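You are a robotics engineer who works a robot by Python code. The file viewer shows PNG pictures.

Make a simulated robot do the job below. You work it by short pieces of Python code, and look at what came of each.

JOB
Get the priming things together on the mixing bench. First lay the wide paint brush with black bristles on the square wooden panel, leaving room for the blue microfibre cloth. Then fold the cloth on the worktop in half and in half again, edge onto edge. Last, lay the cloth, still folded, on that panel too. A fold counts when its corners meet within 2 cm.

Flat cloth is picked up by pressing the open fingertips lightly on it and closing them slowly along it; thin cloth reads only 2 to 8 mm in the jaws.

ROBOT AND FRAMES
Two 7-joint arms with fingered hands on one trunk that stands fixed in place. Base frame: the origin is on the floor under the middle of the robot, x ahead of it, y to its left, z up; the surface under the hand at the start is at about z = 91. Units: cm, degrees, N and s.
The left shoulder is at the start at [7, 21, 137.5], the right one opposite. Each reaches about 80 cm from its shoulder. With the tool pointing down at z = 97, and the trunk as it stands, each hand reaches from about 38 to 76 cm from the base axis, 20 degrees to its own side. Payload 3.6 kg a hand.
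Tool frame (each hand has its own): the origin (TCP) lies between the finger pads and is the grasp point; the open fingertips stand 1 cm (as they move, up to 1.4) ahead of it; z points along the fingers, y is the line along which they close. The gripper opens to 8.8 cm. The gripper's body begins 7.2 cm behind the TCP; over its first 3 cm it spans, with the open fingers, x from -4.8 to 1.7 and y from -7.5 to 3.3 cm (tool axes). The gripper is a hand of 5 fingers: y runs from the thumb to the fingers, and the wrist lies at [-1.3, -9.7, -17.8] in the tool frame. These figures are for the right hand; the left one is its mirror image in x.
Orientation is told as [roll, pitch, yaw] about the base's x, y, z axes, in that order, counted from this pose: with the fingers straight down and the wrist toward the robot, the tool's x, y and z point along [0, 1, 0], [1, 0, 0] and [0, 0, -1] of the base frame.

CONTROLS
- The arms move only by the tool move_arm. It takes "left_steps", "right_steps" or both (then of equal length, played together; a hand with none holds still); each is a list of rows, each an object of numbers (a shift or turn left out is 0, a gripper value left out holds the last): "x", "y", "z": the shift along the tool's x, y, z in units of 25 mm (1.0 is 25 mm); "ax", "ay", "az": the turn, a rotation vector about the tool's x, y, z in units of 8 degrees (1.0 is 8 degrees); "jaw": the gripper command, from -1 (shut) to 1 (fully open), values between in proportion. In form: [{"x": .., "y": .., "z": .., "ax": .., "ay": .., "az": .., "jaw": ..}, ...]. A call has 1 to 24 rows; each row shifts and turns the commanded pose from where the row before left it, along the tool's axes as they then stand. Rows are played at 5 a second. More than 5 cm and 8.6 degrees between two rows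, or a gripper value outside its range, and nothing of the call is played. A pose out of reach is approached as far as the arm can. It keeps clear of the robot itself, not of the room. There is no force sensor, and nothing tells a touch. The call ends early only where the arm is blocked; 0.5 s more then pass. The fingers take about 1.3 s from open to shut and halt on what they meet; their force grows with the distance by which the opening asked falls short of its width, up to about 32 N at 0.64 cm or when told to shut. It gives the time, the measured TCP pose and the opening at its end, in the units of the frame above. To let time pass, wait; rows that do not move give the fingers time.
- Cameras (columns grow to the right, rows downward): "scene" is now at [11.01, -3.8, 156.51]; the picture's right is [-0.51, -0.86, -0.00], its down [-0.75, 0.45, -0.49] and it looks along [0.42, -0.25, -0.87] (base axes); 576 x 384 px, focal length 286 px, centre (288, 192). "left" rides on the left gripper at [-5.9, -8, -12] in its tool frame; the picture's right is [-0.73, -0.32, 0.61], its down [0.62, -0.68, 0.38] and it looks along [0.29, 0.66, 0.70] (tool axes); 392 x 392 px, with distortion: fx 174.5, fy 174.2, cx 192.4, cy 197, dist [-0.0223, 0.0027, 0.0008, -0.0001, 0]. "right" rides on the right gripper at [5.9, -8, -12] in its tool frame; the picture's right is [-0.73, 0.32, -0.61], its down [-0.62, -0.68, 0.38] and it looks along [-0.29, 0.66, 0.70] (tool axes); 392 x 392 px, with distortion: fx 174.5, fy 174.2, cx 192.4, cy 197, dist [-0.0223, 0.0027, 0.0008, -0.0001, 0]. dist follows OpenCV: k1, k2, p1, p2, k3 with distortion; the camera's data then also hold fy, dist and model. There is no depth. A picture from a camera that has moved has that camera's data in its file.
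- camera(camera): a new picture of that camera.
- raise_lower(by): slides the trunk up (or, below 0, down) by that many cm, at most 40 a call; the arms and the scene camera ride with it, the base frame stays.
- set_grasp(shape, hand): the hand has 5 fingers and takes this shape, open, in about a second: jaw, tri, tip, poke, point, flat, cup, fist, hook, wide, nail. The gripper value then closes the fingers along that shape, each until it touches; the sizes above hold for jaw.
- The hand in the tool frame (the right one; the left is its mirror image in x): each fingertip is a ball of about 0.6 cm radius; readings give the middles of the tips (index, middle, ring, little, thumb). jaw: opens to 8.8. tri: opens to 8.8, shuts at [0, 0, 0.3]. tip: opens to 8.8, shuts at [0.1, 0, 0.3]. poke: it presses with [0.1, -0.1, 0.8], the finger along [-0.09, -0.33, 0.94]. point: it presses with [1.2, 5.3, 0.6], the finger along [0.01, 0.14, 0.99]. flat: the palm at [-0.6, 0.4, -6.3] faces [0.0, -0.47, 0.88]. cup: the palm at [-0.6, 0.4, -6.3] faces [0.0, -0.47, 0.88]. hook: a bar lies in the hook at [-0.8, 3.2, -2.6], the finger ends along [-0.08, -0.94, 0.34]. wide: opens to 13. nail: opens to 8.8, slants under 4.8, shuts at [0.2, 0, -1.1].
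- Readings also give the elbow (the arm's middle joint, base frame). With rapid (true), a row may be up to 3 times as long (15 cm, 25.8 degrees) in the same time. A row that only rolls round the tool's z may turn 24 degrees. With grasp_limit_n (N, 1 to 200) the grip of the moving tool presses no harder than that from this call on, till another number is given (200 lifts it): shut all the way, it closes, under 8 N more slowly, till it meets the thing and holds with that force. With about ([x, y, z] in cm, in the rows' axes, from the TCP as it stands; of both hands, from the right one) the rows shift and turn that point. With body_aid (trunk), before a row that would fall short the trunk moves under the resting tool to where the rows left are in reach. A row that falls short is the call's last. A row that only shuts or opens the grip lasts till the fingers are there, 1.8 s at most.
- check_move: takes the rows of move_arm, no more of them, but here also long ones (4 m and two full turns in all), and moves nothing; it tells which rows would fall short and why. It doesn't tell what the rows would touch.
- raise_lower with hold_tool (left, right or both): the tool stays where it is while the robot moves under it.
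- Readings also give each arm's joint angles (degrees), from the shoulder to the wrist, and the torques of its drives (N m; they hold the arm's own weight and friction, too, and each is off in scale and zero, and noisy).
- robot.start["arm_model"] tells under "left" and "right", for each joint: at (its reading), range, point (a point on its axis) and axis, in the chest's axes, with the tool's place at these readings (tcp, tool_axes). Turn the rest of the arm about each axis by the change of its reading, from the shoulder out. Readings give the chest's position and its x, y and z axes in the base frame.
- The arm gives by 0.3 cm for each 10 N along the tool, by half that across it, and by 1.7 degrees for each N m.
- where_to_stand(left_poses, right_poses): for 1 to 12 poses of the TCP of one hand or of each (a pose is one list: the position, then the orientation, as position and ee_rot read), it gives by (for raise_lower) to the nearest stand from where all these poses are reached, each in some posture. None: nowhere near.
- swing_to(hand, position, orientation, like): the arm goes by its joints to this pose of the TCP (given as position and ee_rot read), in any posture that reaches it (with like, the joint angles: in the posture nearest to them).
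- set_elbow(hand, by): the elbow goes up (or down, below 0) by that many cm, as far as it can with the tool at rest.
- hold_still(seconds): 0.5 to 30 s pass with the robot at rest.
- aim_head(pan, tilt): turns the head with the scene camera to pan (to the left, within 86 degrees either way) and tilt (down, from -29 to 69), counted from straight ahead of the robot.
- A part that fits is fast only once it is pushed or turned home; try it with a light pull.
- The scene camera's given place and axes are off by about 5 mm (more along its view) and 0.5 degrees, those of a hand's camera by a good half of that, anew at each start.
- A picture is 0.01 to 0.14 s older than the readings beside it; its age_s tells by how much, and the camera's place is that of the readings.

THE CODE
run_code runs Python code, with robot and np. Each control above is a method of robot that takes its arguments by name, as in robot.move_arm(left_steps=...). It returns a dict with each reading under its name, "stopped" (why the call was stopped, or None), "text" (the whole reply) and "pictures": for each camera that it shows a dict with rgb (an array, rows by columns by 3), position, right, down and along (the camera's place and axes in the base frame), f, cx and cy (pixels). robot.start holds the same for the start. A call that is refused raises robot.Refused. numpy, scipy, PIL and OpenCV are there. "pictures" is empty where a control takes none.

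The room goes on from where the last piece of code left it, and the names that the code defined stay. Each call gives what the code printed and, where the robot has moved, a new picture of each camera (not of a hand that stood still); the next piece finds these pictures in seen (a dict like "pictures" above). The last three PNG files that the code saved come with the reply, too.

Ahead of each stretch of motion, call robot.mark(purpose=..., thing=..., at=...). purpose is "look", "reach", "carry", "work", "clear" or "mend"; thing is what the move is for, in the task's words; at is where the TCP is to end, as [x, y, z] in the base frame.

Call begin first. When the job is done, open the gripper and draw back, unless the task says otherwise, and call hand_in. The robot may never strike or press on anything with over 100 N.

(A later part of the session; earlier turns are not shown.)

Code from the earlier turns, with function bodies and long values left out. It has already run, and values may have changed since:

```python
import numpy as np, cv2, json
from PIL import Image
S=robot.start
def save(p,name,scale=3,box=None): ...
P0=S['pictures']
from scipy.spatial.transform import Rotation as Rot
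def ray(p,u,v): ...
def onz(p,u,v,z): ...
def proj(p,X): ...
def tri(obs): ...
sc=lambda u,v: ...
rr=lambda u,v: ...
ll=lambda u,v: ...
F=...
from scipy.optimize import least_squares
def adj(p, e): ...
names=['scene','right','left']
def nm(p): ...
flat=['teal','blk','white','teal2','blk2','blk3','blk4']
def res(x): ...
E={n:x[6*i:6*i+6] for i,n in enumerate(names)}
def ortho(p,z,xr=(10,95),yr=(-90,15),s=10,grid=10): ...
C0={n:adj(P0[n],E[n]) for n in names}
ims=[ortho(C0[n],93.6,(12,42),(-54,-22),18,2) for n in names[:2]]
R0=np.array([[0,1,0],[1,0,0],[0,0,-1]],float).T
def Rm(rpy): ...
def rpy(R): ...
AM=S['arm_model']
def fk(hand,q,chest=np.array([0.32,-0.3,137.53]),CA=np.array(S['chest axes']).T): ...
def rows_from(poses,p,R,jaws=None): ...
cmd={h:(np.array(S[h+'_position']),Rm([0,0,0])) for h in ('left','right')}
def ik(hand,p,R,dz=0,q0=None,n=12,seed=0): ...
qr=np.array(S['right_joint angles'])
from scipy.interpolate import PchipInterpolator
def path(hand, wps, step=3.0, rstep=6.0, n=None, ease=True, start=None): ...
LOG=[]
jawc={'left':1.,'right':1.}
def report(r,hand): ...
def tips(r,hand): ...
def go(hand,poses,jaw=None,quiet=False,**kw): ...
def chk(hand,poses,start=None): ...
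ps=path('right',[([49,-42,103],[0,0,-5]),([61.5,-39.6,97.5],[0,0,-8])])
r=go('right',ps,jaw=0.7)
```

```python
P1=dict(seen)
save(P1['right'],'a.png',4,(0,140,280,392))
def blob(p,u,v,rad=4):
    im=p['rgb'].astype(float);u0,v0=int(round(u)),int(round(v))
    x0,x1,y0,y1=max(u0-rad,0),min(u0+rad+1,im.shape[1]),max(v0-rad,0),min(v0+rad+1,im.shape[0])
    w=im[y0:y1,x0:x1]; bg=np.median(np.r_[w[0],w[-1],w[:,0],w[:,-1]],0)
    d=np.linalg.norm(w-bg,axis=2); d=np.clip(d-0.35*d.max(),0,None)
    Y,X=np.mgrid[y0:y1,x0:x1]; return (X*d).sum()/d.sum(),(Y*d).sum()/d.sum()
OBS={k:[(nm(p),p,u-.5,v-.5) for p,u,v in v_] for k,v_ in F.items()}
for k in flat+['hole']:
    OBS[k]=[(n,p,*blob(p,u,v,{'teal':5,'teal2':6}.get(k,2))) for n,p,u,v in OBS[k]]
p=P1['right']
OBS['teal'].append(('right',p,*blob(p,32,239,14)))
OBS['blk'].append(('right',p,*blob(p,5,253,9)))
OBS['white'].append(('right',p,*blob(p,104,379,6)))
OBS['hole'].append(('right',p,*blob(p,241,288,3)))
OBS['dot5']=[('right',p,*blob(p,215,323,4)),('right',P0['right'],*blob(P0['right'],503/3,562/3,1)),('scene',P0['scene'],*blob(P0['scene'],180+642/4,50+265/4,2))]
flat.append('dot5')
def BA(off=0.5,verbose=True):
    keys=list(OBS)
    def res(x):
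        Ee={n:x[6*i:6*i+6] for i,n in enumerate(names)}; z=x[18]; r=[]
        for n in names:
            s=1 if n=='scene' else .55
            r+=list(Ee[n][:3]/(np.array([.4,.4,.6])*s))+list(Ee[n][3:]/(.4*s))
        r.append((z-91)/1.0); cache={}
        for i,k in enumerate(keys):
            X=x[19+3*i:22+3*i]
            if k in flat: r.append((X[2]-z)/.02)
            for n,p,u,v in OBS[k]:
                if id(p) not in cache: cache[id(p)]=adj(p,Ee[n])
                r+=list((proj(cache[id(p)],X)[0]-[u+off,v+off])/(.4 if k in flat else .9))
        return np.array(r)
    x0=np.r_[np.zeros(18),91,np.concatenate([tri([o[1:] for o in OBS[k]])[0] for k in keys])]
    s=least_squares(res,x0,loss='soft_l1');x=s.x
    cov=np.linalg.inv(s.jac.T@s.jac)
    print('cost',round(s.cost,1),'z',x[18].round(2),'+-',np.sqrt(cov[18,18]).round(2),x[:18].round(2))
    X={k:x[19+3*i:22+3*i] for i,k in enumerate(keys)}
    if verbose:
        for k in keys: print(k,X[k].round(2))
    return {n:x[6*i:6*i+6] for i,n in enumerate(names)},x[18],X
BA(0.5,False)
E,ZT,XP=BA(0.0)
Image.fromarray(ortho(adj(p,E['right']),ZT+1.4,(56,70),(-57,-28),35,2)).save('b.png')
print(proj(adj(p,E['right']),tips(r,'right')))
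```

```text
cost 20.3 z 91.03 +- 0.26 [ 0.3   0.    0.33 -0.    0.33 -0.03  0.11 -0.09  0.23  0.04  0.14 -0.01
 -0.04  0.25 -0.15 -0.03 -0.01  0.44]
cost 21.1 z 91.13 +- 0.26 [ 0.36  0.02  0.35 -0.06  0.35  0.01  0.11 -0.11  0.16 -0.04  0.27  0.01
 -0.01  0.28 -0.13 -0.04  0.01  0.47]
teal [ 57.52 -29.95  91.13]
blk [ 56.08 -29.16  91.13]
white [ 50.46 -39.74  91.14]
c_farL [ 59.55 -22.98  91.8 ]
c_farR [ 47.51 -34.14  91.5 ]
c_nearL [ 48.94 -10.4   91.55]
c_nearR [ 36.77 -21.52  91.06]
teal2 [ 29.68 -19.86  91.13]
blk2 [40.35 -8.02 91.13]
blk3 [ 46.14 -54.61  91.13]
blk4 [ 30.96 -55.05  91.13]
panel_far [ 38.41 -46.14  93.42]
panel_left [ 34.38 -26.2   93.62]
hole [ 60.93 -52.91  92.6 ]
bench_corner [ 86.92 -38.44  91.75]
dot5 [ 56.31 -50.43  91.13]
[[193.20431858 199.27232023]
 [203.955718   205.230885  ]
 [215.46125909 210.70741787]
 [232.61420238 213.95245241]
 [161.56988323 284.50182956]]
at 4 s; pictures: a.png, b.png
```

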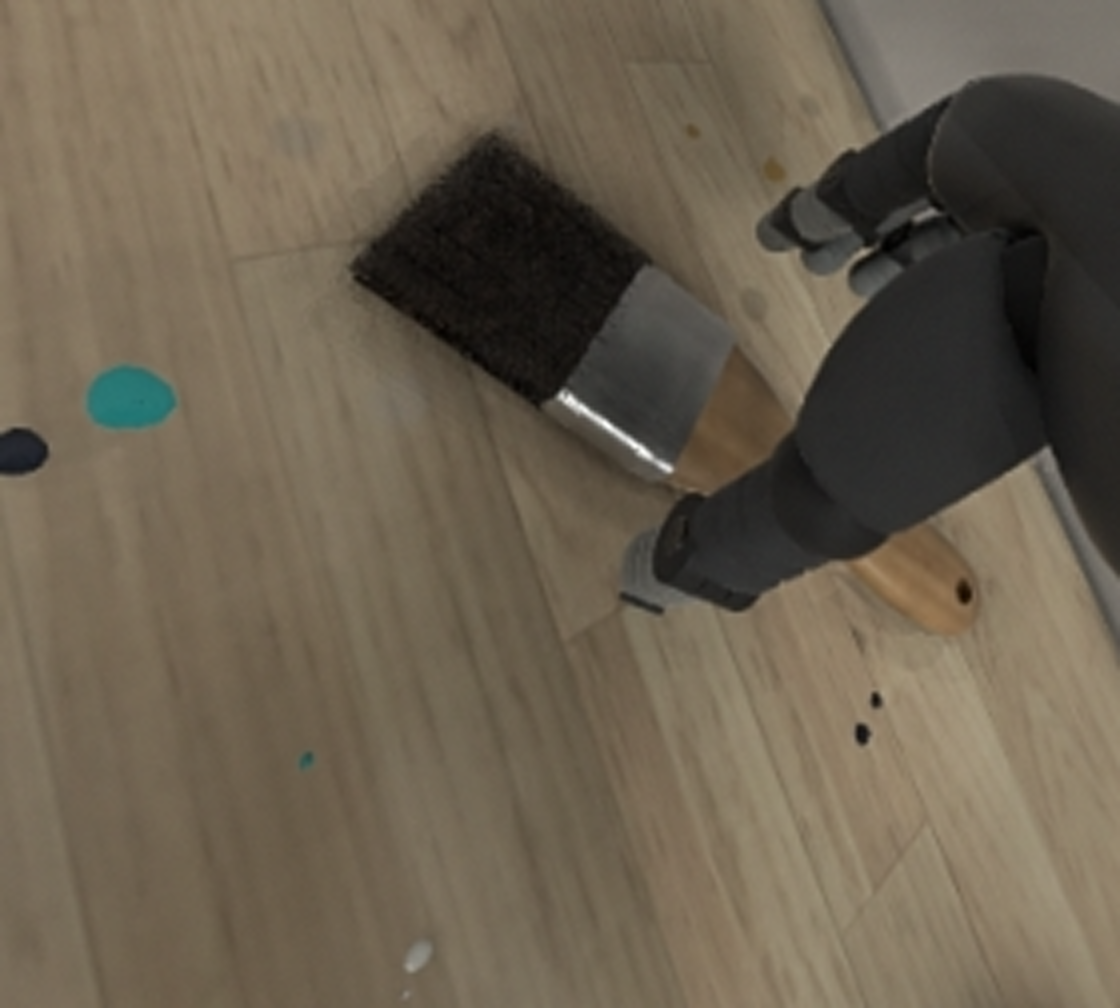

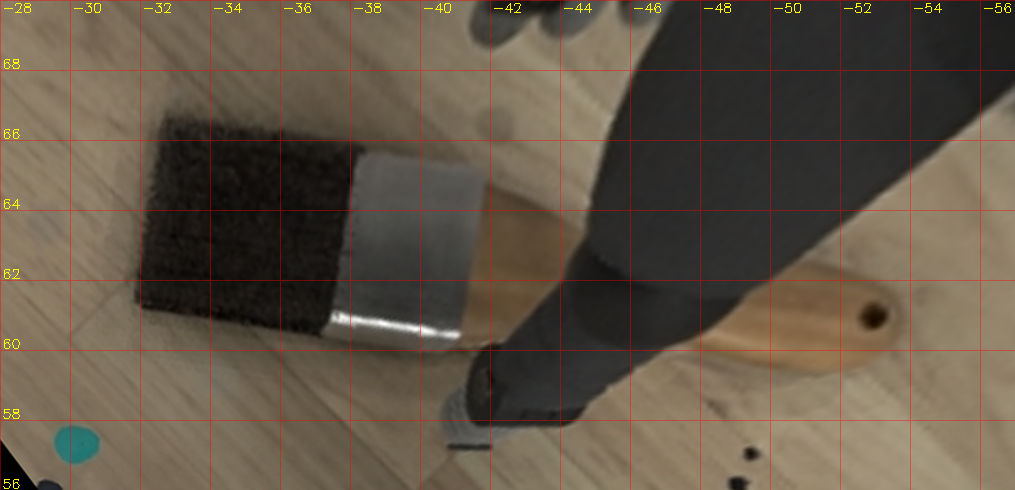

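```python
r=go('right',path('right',[([63.05,-39.85,92.45],[0,0,-8])],step=1.6),jaw=0.62)
print(tips(r,'right').round(2))
P2a=robot.camera(camera='right')['pictures']['right']; save(P2a,'a.png',4,(60,120,300,340))
r=go('right',[cmd['right']],jaw=[-1.],grasp_limit_n=14)
print(tips(r,'right').round(2))
```

```text
t 6.0 stopped None
  position [63.14, -39.76, 92.42]
  ee_rot [0.2, 0.0, -7.8]
  opening 7.59
  fingertips [[0.41, 4.01, 0.47], [-0.92, 4.15, 0.26], [-2.38, 4.14, -0.05], [-3.65, 4.19, -1.31], [-0.05, -4.2, 0.3]]
  joint angles [47.0, 41.5, -60.9, 51.0, 52.2, -33.9, 22.9]
  joint torques [16.78, 4.54, 3.26, 1.99, -0.18, 0.27, 0.01]
  elbow [26.15, -39.23, 121.59]
  cmd [ 63.05 -39.85  92.45] [ 0.  0. -8.] chest [0.4, -0.12, 137.42]
[[ 67.17 -39.9   91.95]
 [ 67.13 -41.23  92.16]
 [ 66.92 -42.68  92.46]
 [ 66.8  -43.95  93.72]
 [ 58.97 -39.24  92.12]]
t 8.0 stopped None
  position [63.12, -39.79, 92.46]
  ee_rot [0.2, 0.0, -7.8]
  opening 5.22
  fingertips [[0.46, 3.34, 0.62], [-0.99, 3.06, 0.44], [-2.3, 3.01, 0.05], [-3.59, 3.14, -0.95], [0.14, -2.72, 0.24]]
  joint angles [47.0, 41.6, -60.9, 51.2, 52.1, -34.0, 23.0]
  joint torques [16.5, 4.54, 3.55, 2.05, -0.18, 0.26, 0.04]
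  elbow [26.15, -39.23, 121.59]
  cmd [ 63.05 -39.85  92.45] [ 0.  0. -8.] chest [0.41, -0.12, 137.42]
[[ 66.49 -39.79  91.84]
 [ 66.02 -41.18  92.02]
 [ 65.79 -42.48  92.4 ]
 [ 65.74 -43.78  93.4 ]
 [ 60.44 -39.28  92.22]]
at 8 s; pictures: scene, right, a.png
```

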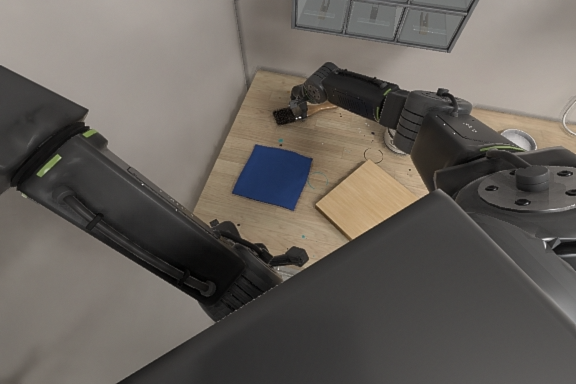

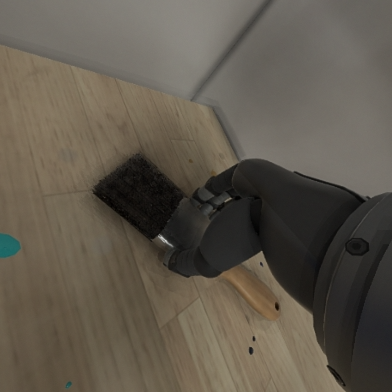

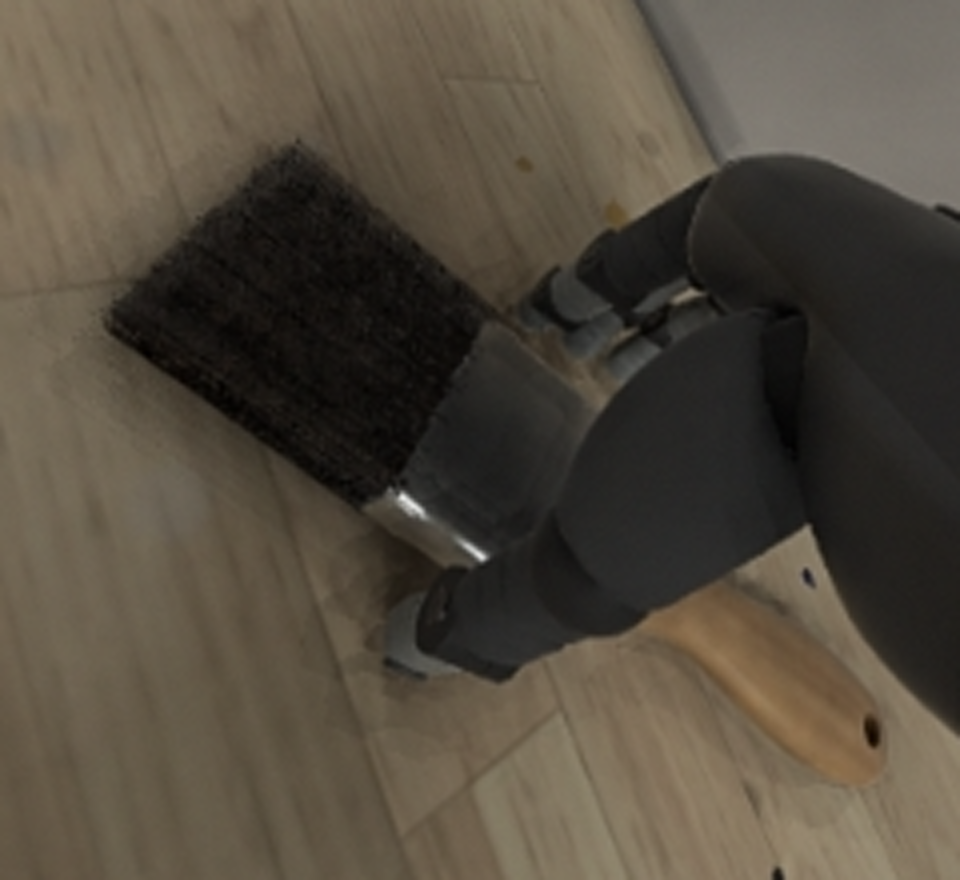

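```python
P2=dict(seen)
robot.mark(purpose='carry',thing='wide paint brush with black bristles',at=[20.0,-37.0,94.9])
r=go('right',path('right',[([62.9,-39.8,94.5],[0,0,-8]),([59,-38.8,98],[0,0,-6])],step=1.8))
ps=path('right',[([42,-35.5,100],[0,0,2]),([26,-36,99.5],[0,0,9]),([20.3,-37,97.5],[0,0,11.3])])
print(len(ps));o=chk('right',ps)
```

```text
t 9.8 stopped None
  position [58.86, -38.67, 97.96]
  ee_rot [0.2, 0.2, -6.1]
  opening 5.08
  fingertips [[0.54, 3.24, 0.58], [-0.89, 2.96, 0.44], [-2.23, 2.8, -0.01], [-3.59, 2.94, -1.0], [-0.07, -2.78, 0.2]]
  joint angles [43.0, 55.3, -58.6, 77.6, 46.6, -43.2, 35.0]
  joint torques [15.31, 5.84, 4.49, 1.44, -0.24, 0.34, 0.01]
  elbow [21.46, -44.98, 124.0]
  cmd [ 59.  -38.8  98. ] [ 0.  0. -6.] chest [0.38, -0.15, 137.42]
17
every row is in reach
right fingertips at the last pose, as now bent (base frame): [[23.2, -35.8, 96.9], [23.3, -37.2, 97.1], [23.4, -38.6, 97.5], [23.8, -39.8, 98.5], [17.5, -37.6, 97.3]]
at 10 s; pictures: scene, right
```

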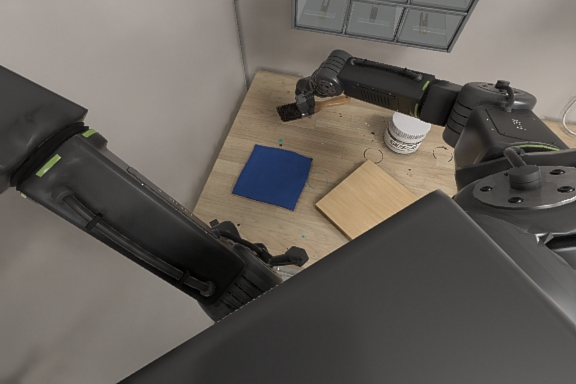

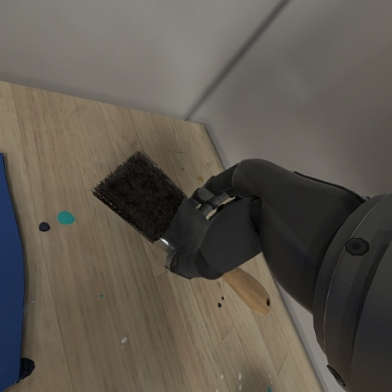

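```python
P3=dict(seen)
r=go('right',ps)
```

```text
t 13.6 stopped None
  position [20.17, -36.95, 97.69]
  ee_rot [0.2, 0.0, 11.5]
  opening 5.09
  fingertips [[0.58, 3.29, 0.47], [-1.04, 3.0, 0.36], [-2.21, 2.83, -0.03], [-3.59, 2.94, -1.0], [0.1, -2.78, 0.28]]
  joint angles [17.0, 104.0, -96.2, 132.9, -53.2, -32.1, 124.5]
  joint torques [2.08, 9.02, 1.57, 1.96, -0.16, -0.23, -0.11]
  elbow [5.39, -51.82, 141.93]
  cmd [ 20.3 -37.   97.5] [ 0.   0.  11.3] chest [0.16, -0.41, 137.44]
at 14 s; pictures: scene, right
```

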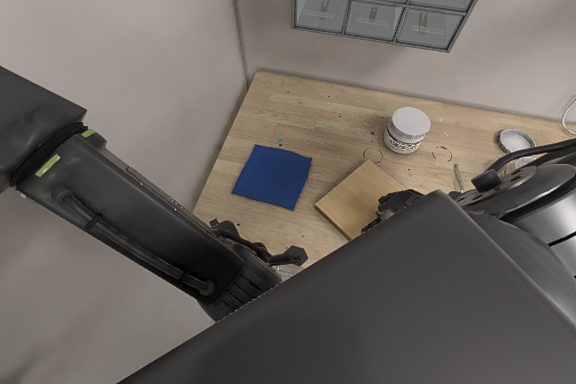

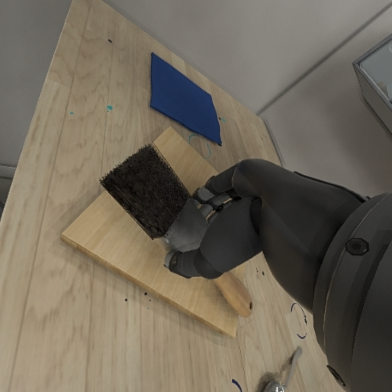

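```python
P4=dict(seen);p=P4['right']
save(p,'a.png',4,(40,110,300,350))
save(P2['right'],'b.png',4,(40,110,300,350))
q=adj(p,E['right'])
for k in ('teal2','blk2','panel_left','c_nearL','c_nearR','c_farR','c_farL','blk4'): print(k,proj(q,XP[k]).round(1))
Image.fromarray(ortho(q,93.4,(8,42),(-58,-20),25,2)).save('c.png')
```

```text
teal2 [[110.3 106.8]]
blk2 [[110.6  40.1]]
panel_left [[169.6 123. ]]
c_nearL [[152.1  51.7]]
c_nearR [[150.8 107.6]]
c_farR [[221.7 144.2]]
c_farL [[211.2  94.3]]
blk4 [[263.2 273.1]]
at 14 s; pictures: a.png, b.png, c.png
```

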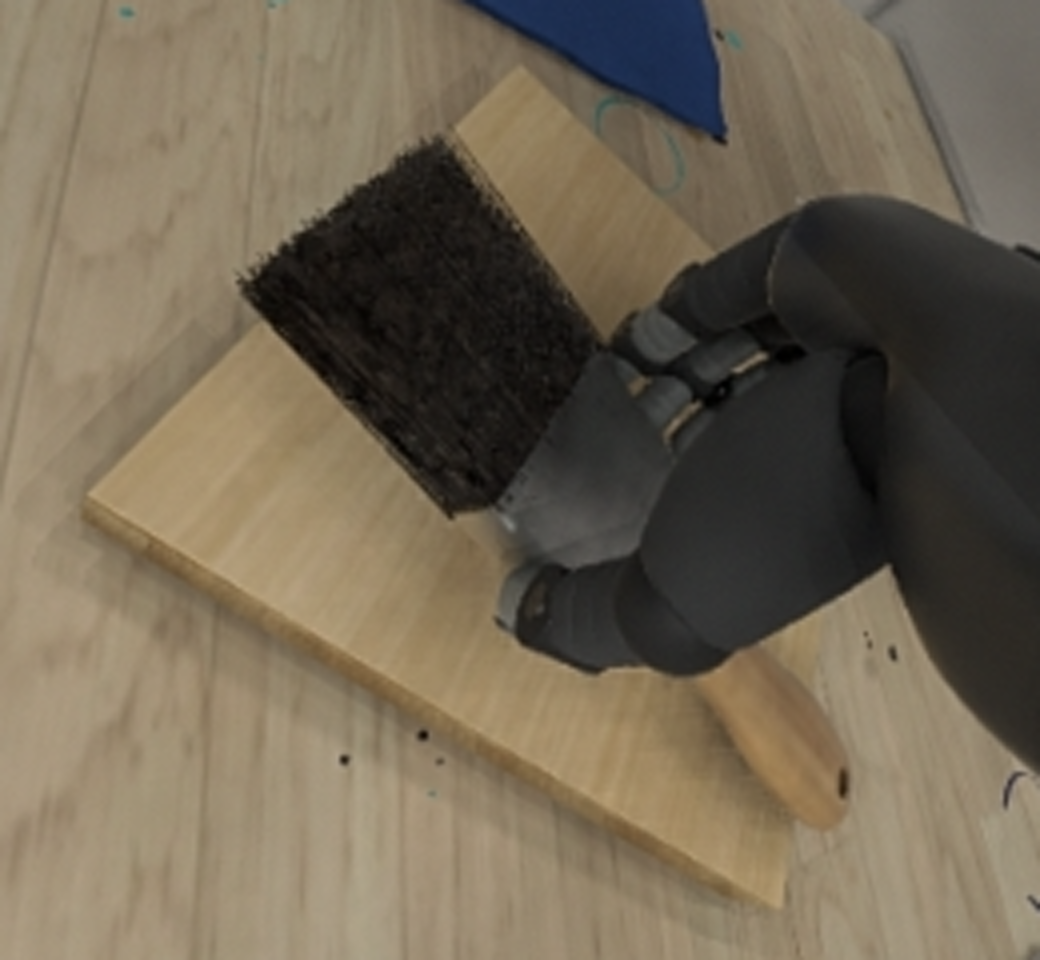

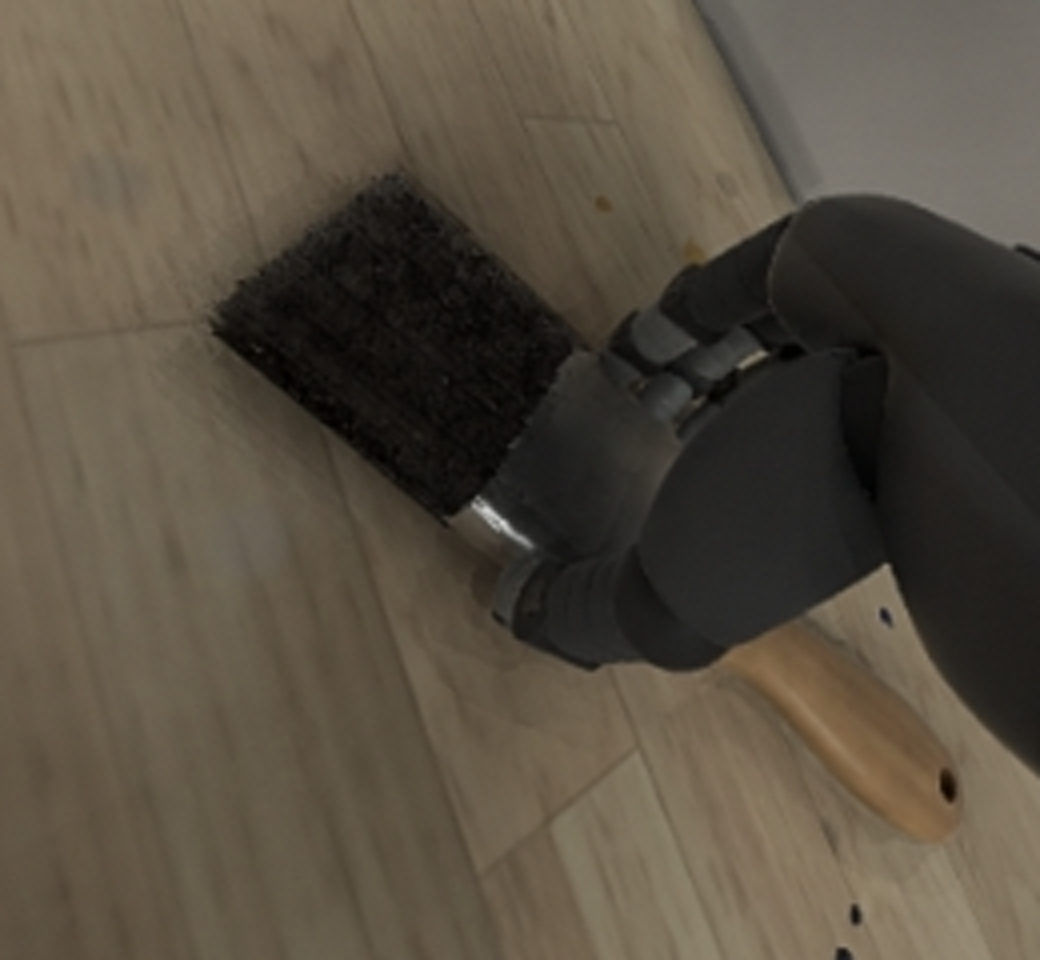

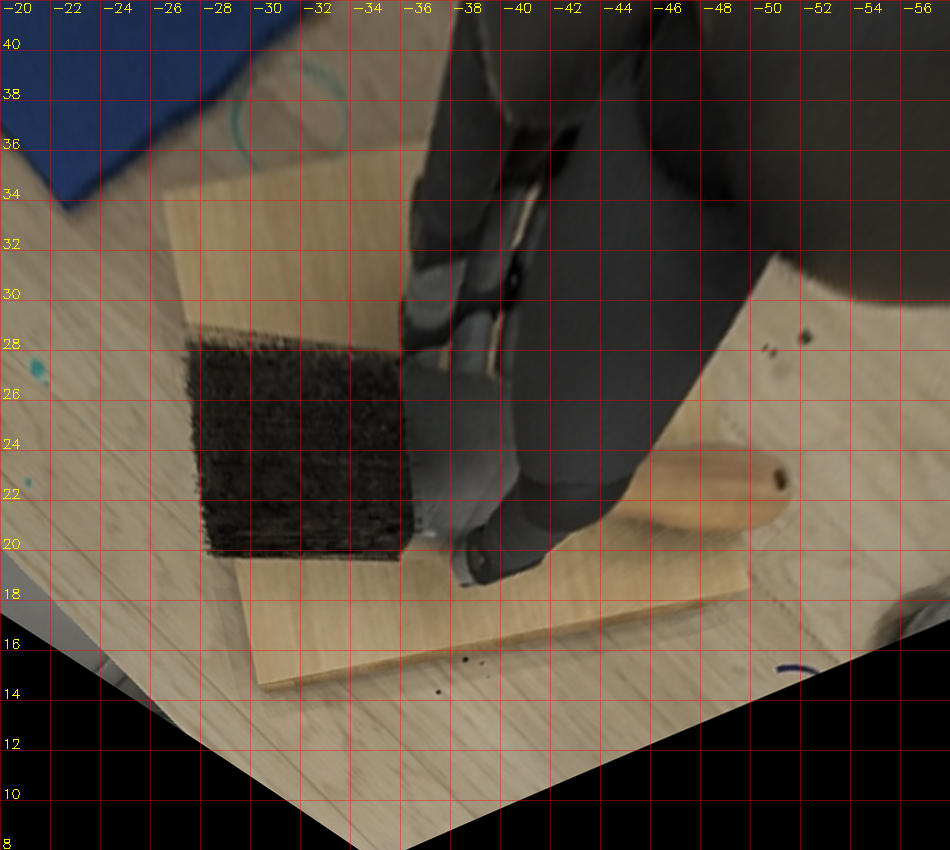

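```python
r=go('right',path('right',[([19.9,-37.2,94.8],[0,0,11.3])],step=0.8))
print(tips(r,'right').round(2))
p=robot.camera(camera='right')['pictures']['right'];P5=p
save(p,'a.png',4,(20,110,300,392))
```

```text
t 15.1 stopped None
  position [19.84, -37.27, 94.91]
  ee_rot [0.1, 0.1, 11.5]
  opening 5.12
  fingertips [[0.5, 3.26, 0.58], [-0.82, 2.96, 0.28], [-2.35, 2.87, 0.07], [-3.59, 2.94, -1.0], [0.01, -2.78, 0.17]]
  joint angles [16.5, 99.1, -97.8, 128.1, -55.6, -33.8, 126.3]
  joint torques [1.58, 8.21, 1.53, 2.31, -0.24, -0.31, -0.02]
  elbow [5.82, -51.58, 139.2]
  cmd [ 19.9 -37.2  94.8] [ 0.   0.  11.3] chest [0.18, -0.4, 137.44]
[[ 22.93 -36.13  94.33]
 [ 22.9  -37.48  94.62]
 [ 23.12 -39.    94.83]
 [ 23.44 -40.2   95.9 ]
 [ 17.11 -37.81  94.74]]
at 15 s; pictures: scene, right, a.png
```

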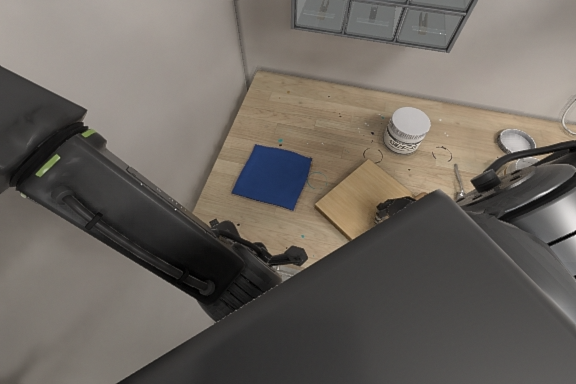

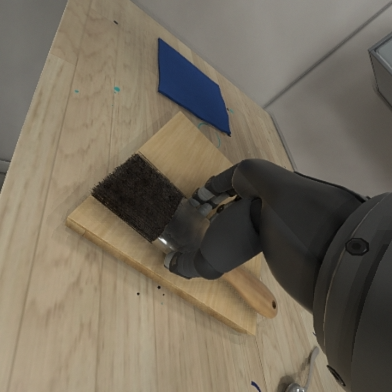

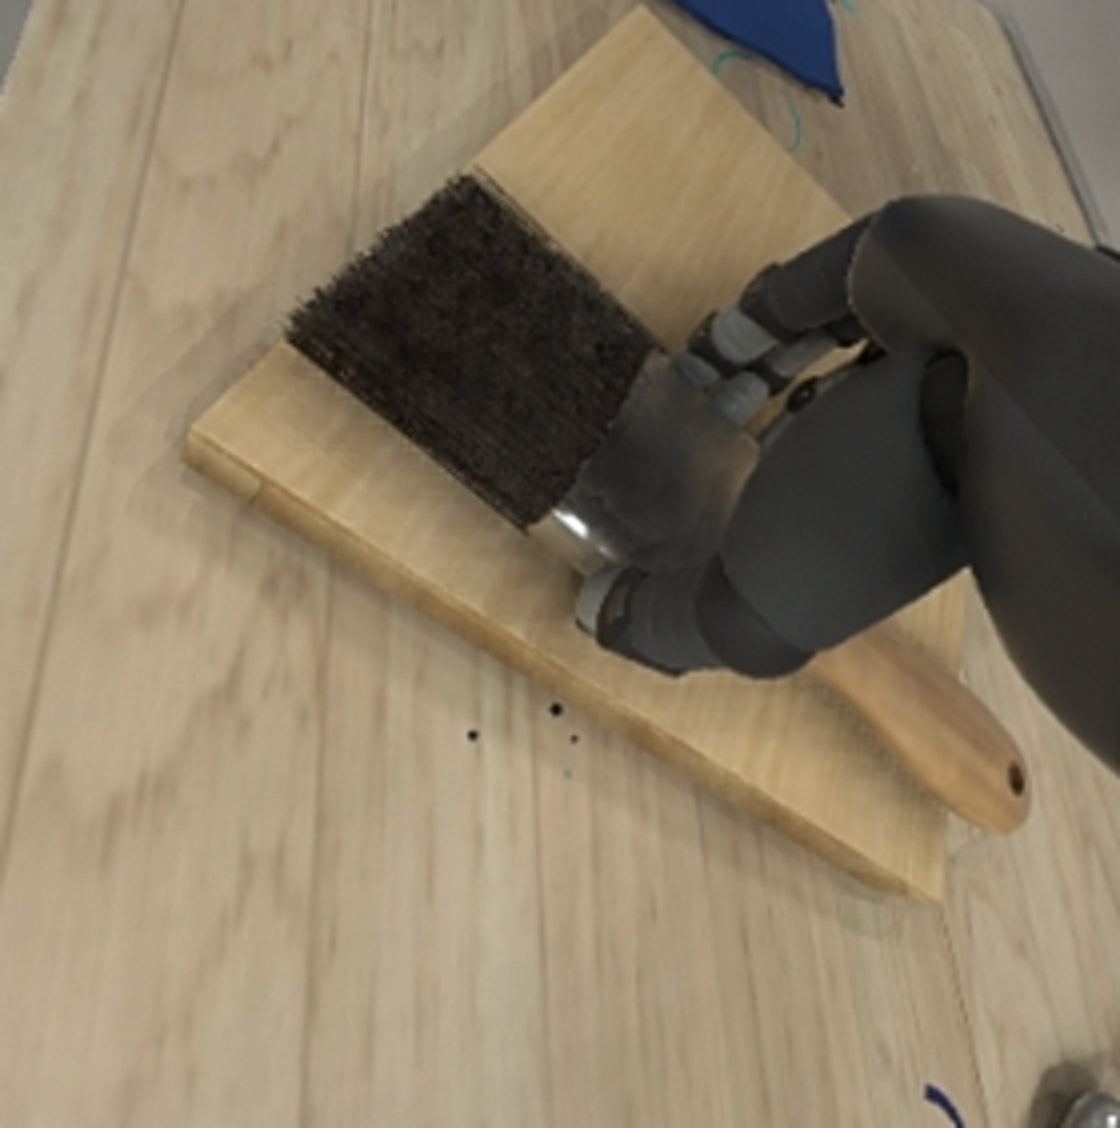

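```python
robot.mark(purpose='clear',thing='wide paint brush with black bristles',at=[21.5,-36.7,100])
p0,Rr=cmd['right']
ps=[(p0+[0,0,-.1],Rr),(p0+[0,0,-.1],Rr),(p0+[0,0,-.1],Rr)]+path('right',[([19.9,-37.2,97.3],[0,0,11.3]),([21.5,-36.7,100],[0,0,13])],step=1.6)
r=go('right',ps,jaw=[-1,0.55,0.55]+[0.55]*(len(ps)-3))
```

```text
t 17.9 stopped None
  position [21.45, -36.68, 100.07]
  ee_rot [0.0, 0.4, 13.1]
  opening 6.98
  fingertips [[0.49, 3.95, 0.31], [-0.91, 3.93, 0.43], [-2.2, 4.0, -0.03], [-3.69, 3.99, -1.21], [-0.04, -4.1, 0.38]]
  joint angles [18.9, 108.3, -93.3, 136.6, -47.0, -27.8, 119.0]
  joint torques [2.28, 8.61, 1.61, 2.07, -0.22, -0.16, -0.02]
  elbow [4.49, -51.32, 143.96]
  cmd [ 21.5 -36.7 100. ] [ 0.  0. 13.] chest [0.18, -0.37, 137.44]
at 18 s; pictures: scene, right
```

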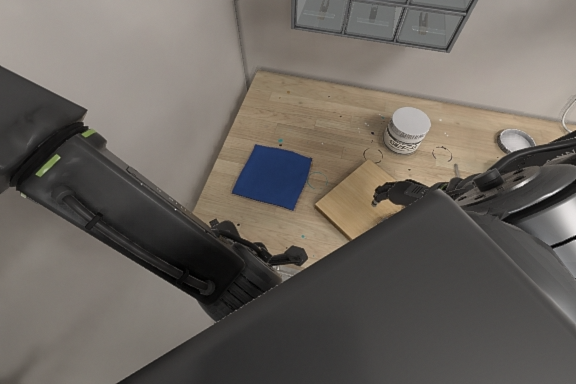

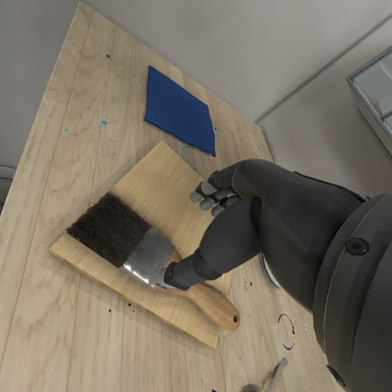

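```python
P6=dict(seen)
def addobs(k,n,p,rad,guess=None):
    u,v=guess if guess is not None else proj(adj(p,E[n]),XP[k])[0]
    u,v=blob(p,u,v,rad);u,v=blob(p,u,v,rad)
    OBS.setdefault(k,[]).append((n,p,u,v)); return round(u,1),round(v,1)
for p in (P4['right'],P5,P6['right']):
    print(addobs('teal2','right',p,5),addobs('blk2','right',p,3))
print(addobs('teal','right',P3['right'],11),addobs('blk','right',P3['right'],8),addobs('white','right',P3['right'],5),addobs('dot5','right',P3['right'],3))
print(addobs('dot5','right',P2['right'],4),addobs('blk4','right',P4['right'],3))
for k,gs in {'d6':[(126,300),(138,294),(110,310)],'d7':[(146,294),(159,287),(130,304)]}.items():
    for p,g in zip((P4['right'],P5,P6['right']),gs): print(k,addobs(k,'right',p,2,g))
    flat.append(k)
OBS['panel_NL']=[('right',P4['right'],40+88/4-.4,110+495/4-.4),('right',P5,20+188/4-.4,110+432/4-.4)]
OBS['panel_left']+=[('right',P4['right'],40+522/4-.4,110+64/4-.4),('right',P5,20+642/4-.4,110+3/4-.4)]
BA(0.5,False)
E,ZT,XP=BA(0.0)
q=adj(P6['right'],E['right'])
Image.fromarray(ortho(q,94.2,(8,42),(-58,-20),25,2)).save('a.png')
ims=[ortho(adj(p,E[n]),ZT+.3,(34,62),(-36,-8),20,2) for n,p in (('scene',P6['scene']),('left',P0['left']),('right',P0['right']),('right',P6['right']))]
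Image.fromarray(np.vstack([np.hstack(ims[:2]),np.hstack(ims[2:])])).save('b.png')
save(P6['right'],'c.png',8,(130,50,240,170))
```

```text
(np.float64(109.3), np.float64(107.3)) (np.float64(109.5), np.float64(40.6))
(np.float64(116.6), np.float64(88.7)) (np.float64(115.4), np.float64(22.0))
(np.float64(103.8), np.float64(122.4)) (np.float64(107.7), np.float64(55.9))
(np.float64(65.4), np.float64(217.6)) (np.float64(44.0), np.float64(226.7)) (np.float64(123.4), np.float64(340.0)) (np.float64(219.0), np.float64(304.7))
(np.float64(250.4), np.float64(350.1)) (np.float64(262.7), np.float64(273.0))
d6 (np.float64(125.6), np.float64(299.5))
d6 (np.float64(137.7), np.float64(293.4))
d6 (np.float64(109.5), np.float64(310.2))
d7 (np.float64(145.5), np.float64(293.4))
d7 (np.float64(158.6), np.float64(286.9))
d7 (np.float64(129.3), np.float64(304.2))
cost 45.1 z 91.18 +- 0.26 [ 0.53  0.11  0.18  0.05  0.25 -0.16  0.17  0.01  0.08  0.13  0.2   0.
  0.01  0.35 -0.39 -0.05 -0.    0.25]
cost 47.0 z 91.27 +- 0.27 [ 0.66  0.15  0.18  0.02  0.25 -0.15  0.22 -0.02  0.04  0.04  0.32  0.01
  0.06  0.37 -0.38 -0.07  0.03  0.22]
teal [ 57.43 -30.02  91.26]
blk [ 55.99 -29.23  91.27]
white [ 50.38 -39.83  91.27]
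c_farL [ 59.5  -23.04  91.87]
c_farR [ 47.42 -34.24  91.63]
c_nearL [ 48.77 -10.47  91.59]
c_nearR [ 36.61 -21.65  91.12]
teal2 [ 29.46 -19.97  91.27]
blk2 [40.07 -8.12 91.26]
blk3 [ 46.1  -54.71  91.27]
blk4 [ 30.9  -55.13  91.26]
panel_far [ 38.34 -46.24  93.56]
panel_left [ 34.42 -26.54  93.44]
hole [ 60.84 -52.96  92.77]
bench_corner [ 86.99 -38.48  91.85]
dot5 [ 56.2  -50.52  91.27]
d6 [ 14.65 -38.33  91.27]
d7 [ 16.15 -39.56  91.27]
panel_NL [ 14.92 -30.23  91.86]
at 18 s; pictures: a.png, b.png, c.png
```

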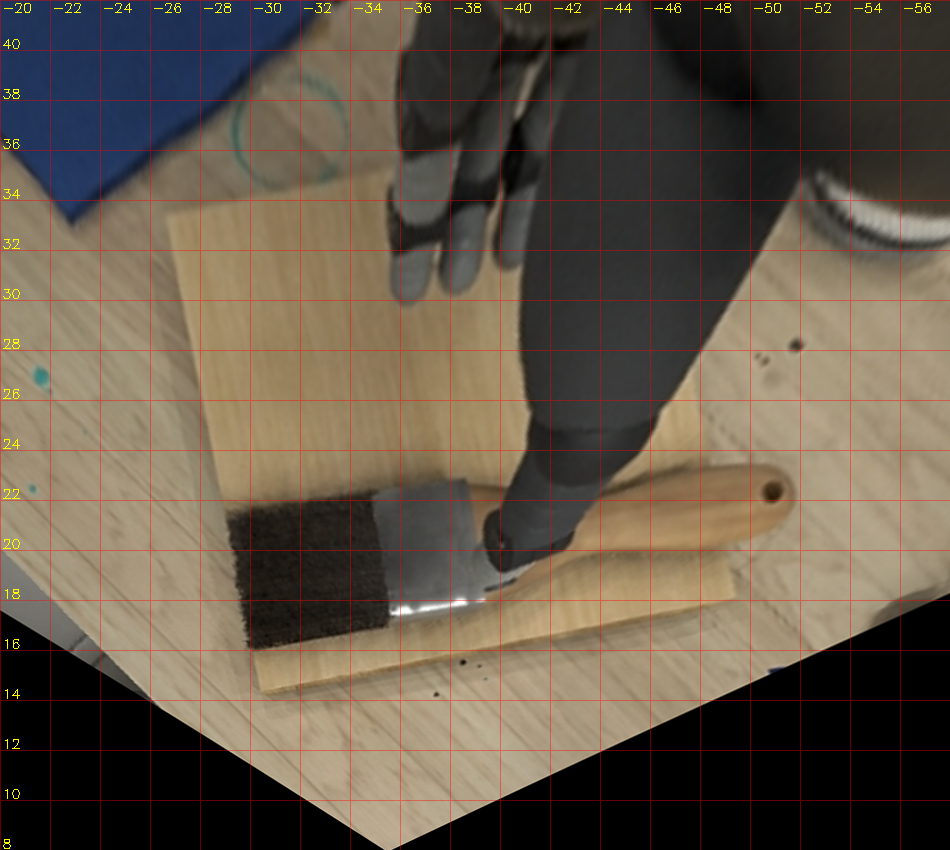

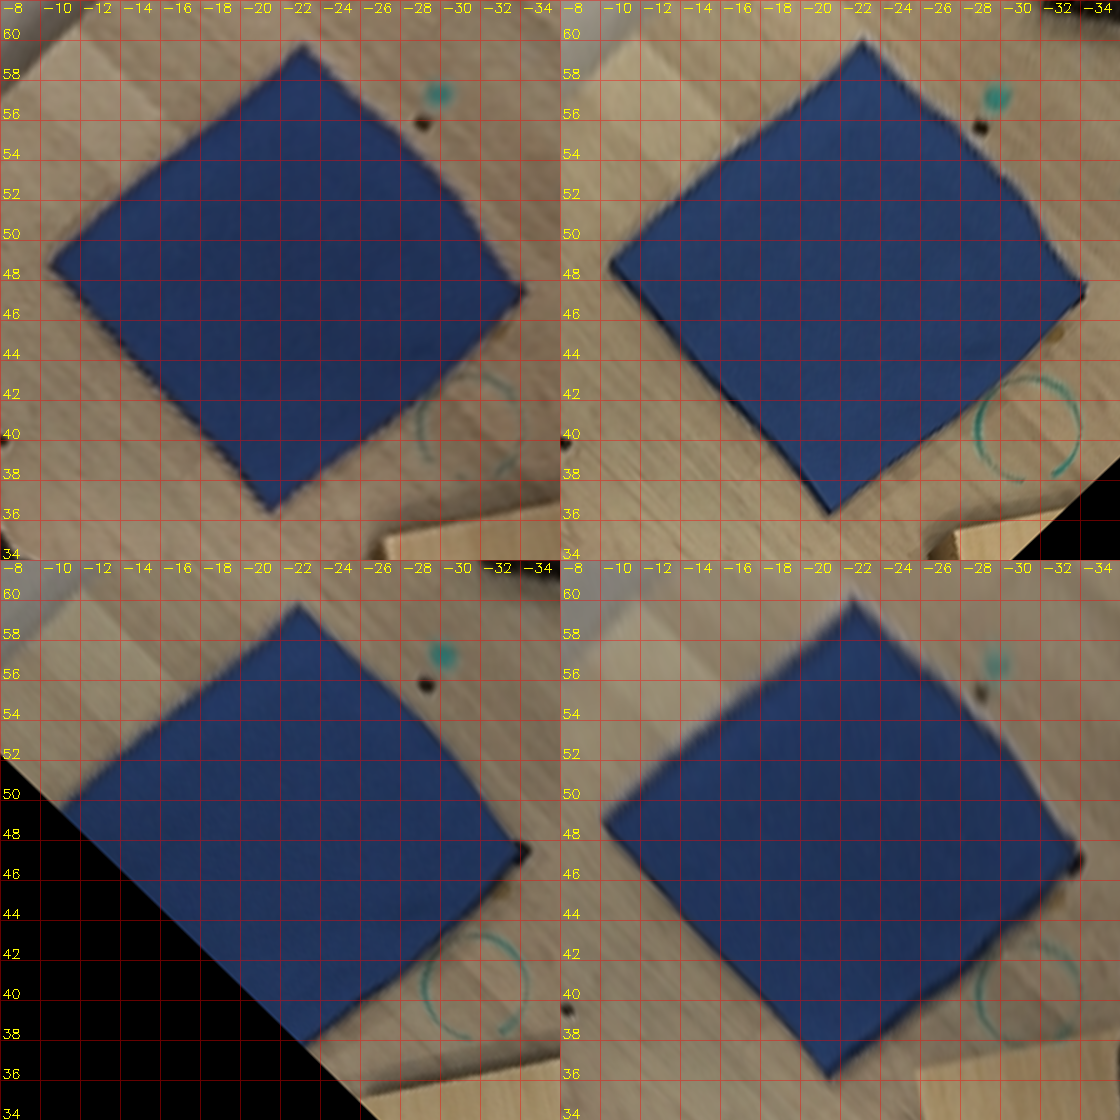

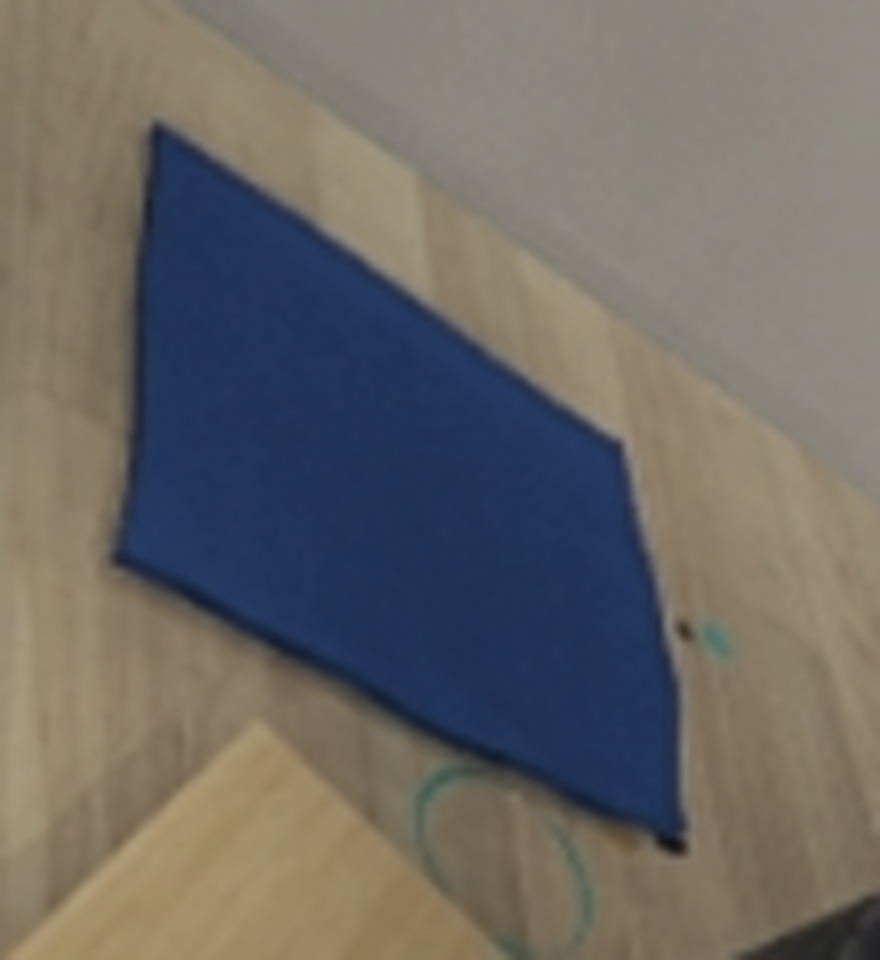

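```python
YB=41.8
b=np.array([np.cos(np.radians(YB)),np.sin(np.radians(YB)),0]);a=np.array([b[1],-b[0],0]);Z=np.array([0,0,1.])
M0=np.array([41.7,-27.95,0])
tp=M0+1.7*b-0.2*a
ps=path('right',[([33,-32.5,99.5],[0,-3,30]),(tp+Z*94.3,[0,-5,YB])])
print(len(ps),tp)
end=M0+13.2*b
chk('right',ps+[(tp+Z*92,Rm([0,-5,YB])),(M0+8*b+Z*99,Rm([0,15,YB])),(end+Z*94,Rm([0,35,YB])),(end+4*b+Z*97,Rm([0,35,YB]))])
robot.mark(purpose='reach',thing='blue microfibre cloth',at=[float(tp[0]),float(tp[1]),92.0])
r=go('right',ps,jaw=-0.1)
print(tips(r,'right').round(2))
```

```text
11 [ 42.83400271 -26.6677996    0.        ]
every row is in reach
right fingertips at the last pose, as now bent (base frame): [[56.4, -13.9, 94.5], [57.3, -15.0, 94.4], [58.4, -15.9, 94.7], [59.7, -16.4, 95.7], [51.8, -18.7, 99.1]]
t 20.6 stopped None
  position [42.79, -26.57, 94.42]
  ee_rot [0.2, -5.2, 41.7]
  opening 3.94
  fingertips [[0.53, 2.64, 0.36], [-0.9, 2.61, 0.28], [-2.29, 2.72, -0.05], [-3.66, 2.77, -0.99], [0.04, -2.6, 0.31]]
  joint angles [12.4, 65.8, -46.7, 105.9, 65.4, -26.4, -13.5]
  joint torques [7.93, 6.39, 4.43, 2.9, 0.02, 0.39, 0.01]
  elbow [12.28, -48.04, 123.73]
  cmd [ 42.83 -26.67  94.3 ] [ 0.  -5.  41.8] chest [0.37, -0.33, 137.53]
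[[ 44.42 -24.4   94.3 ]
 [ 45.35 -25.5   94.37]
 [ 46.33 -26.48  94.71]
 [ 47.22 -27.53  95.64]
 [ 40.85 -28.24  93.88]]
at 21 s; pictures: scene, right
```

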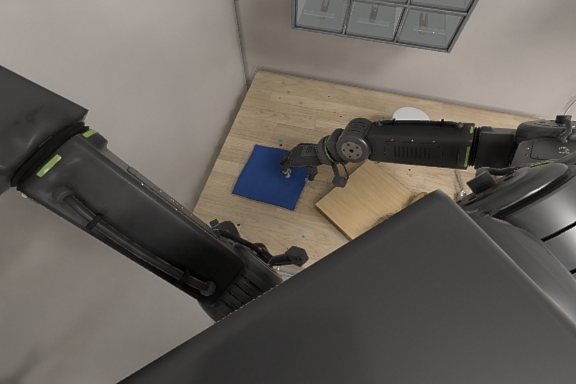

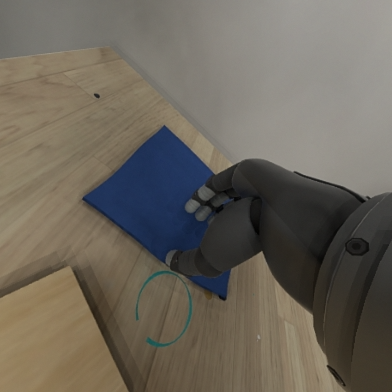

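```python
P7=dict(seen);p=P7['right']
print(addobs('blk2','right',p,5,(97,95)),addobs('white','right',p,3,(258,337)))
E,ZT,XP=BA(0.0,False)
save(p,'a.png',5,(65,110,265,360))
C=np.array([48.1,-22.3,0])
def orthoab(p,n,z,ar=(-12,12),br=(-12,12),s=35,grid=2,c=None,marks=()):
    c=C if c is None else c
    q=adj(p,E[n])
    bs=np.arange(br[1],br[0],-1/s);as_=np.arange(ar[0],ar[1],1/s)
    BB,AA=np.meshgrid(bs,as_,indexing='ij')
    X=c+AA.ravel()[:,None]*a+BB.ravel()[:,None]*b+Z*z
    uv=proj(q,X).astype(np.float32);uv[((X-q['position'])@q['along']<1)]=-10
    im=cv2.remap(bright(p['rgb']),uv[:,0].reshape(BB.shape),uv[:,1].reshape(BB.shape),cv2.INTER_CUBIC)
    ov=im.copy()
    for g in range(int(np.ceil(br[0]/grid))*grid,int(br[1])+1,grid):
        r_=int(round((br[1]-g)*s));cv2.line(ov,(0,r_),(im.shape[1],r_),(255,0,0),1)
        for i in (im,ov):cv2.putText(i,str(g),(2,r_-2),0,.45,(255,255,0),1)
    for g in range(int(np.ceil(ar[0]/grid))*grid,int(ar[1])+1,grid):
        c_=int(round((g-ar[0])*s));cv2.line(ov,(c_,0),(c_,im.shape[0]),(255,0,0),1)
        for i in (im,ov):cv2.putText(i,str(g),(c_+2,12),0,.45,(255,255,0),1)
    im=cv2.addWeighted(im,.7,ov,.3,0)
    for m in marks:
        m=ab(m);cv2.circle(im,(int((m[0]-ar[0])*s),int((br[1]-m[1])*s)),int(.6*s),(0,255,0),1)
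    return im
def bright(im,g=0.7): return np.ascontiguousarray((255*(im/255.)**g).astype(np.uint8))
def ab(X): X=np.array(X)-C; return np.stack([X@a,X@b,X[...,2]],-1).round(2)
def W(aa,bb,z): return C+aa*a+bb*b+Z*z
Image.fromarray(orthoab(p,'right',ZT+.3,marks=tips(r,'right'))).save('b.png')
print(ab(tips(r,'right')),ab(cmd['right'][0]))
pl=robot.camera(camera='left')['pictures']['left'];save(bright(pl['rgb']),'c.png',5,(200,20,392,200))
```

```text
(np.float64(96.5), np.float64(95.4)) (np.float64(258.3), np.float64(336.8))
cost 47.3 z 91.21 +- 0.23 [ 0.56  0.15  0.17 -0.01  0.27 -0.11  0.16 -0.06  0.05  0.    0.32  0.03
  0.03  0.4  -0.32 -0.07  0.02  0.27]
[[-0.88 -4.14 94.3 ]
 [ 0.55 -4.18 94.37]
 [ 1.94 -4.1  94.71]
 [ 3.31 -4.14 95.64]
 [-0.4  -9.37 93.88]] [-0.25 -6.84 94.3 ]
at 21 s; pictures: a.png, b.png, c.png
```

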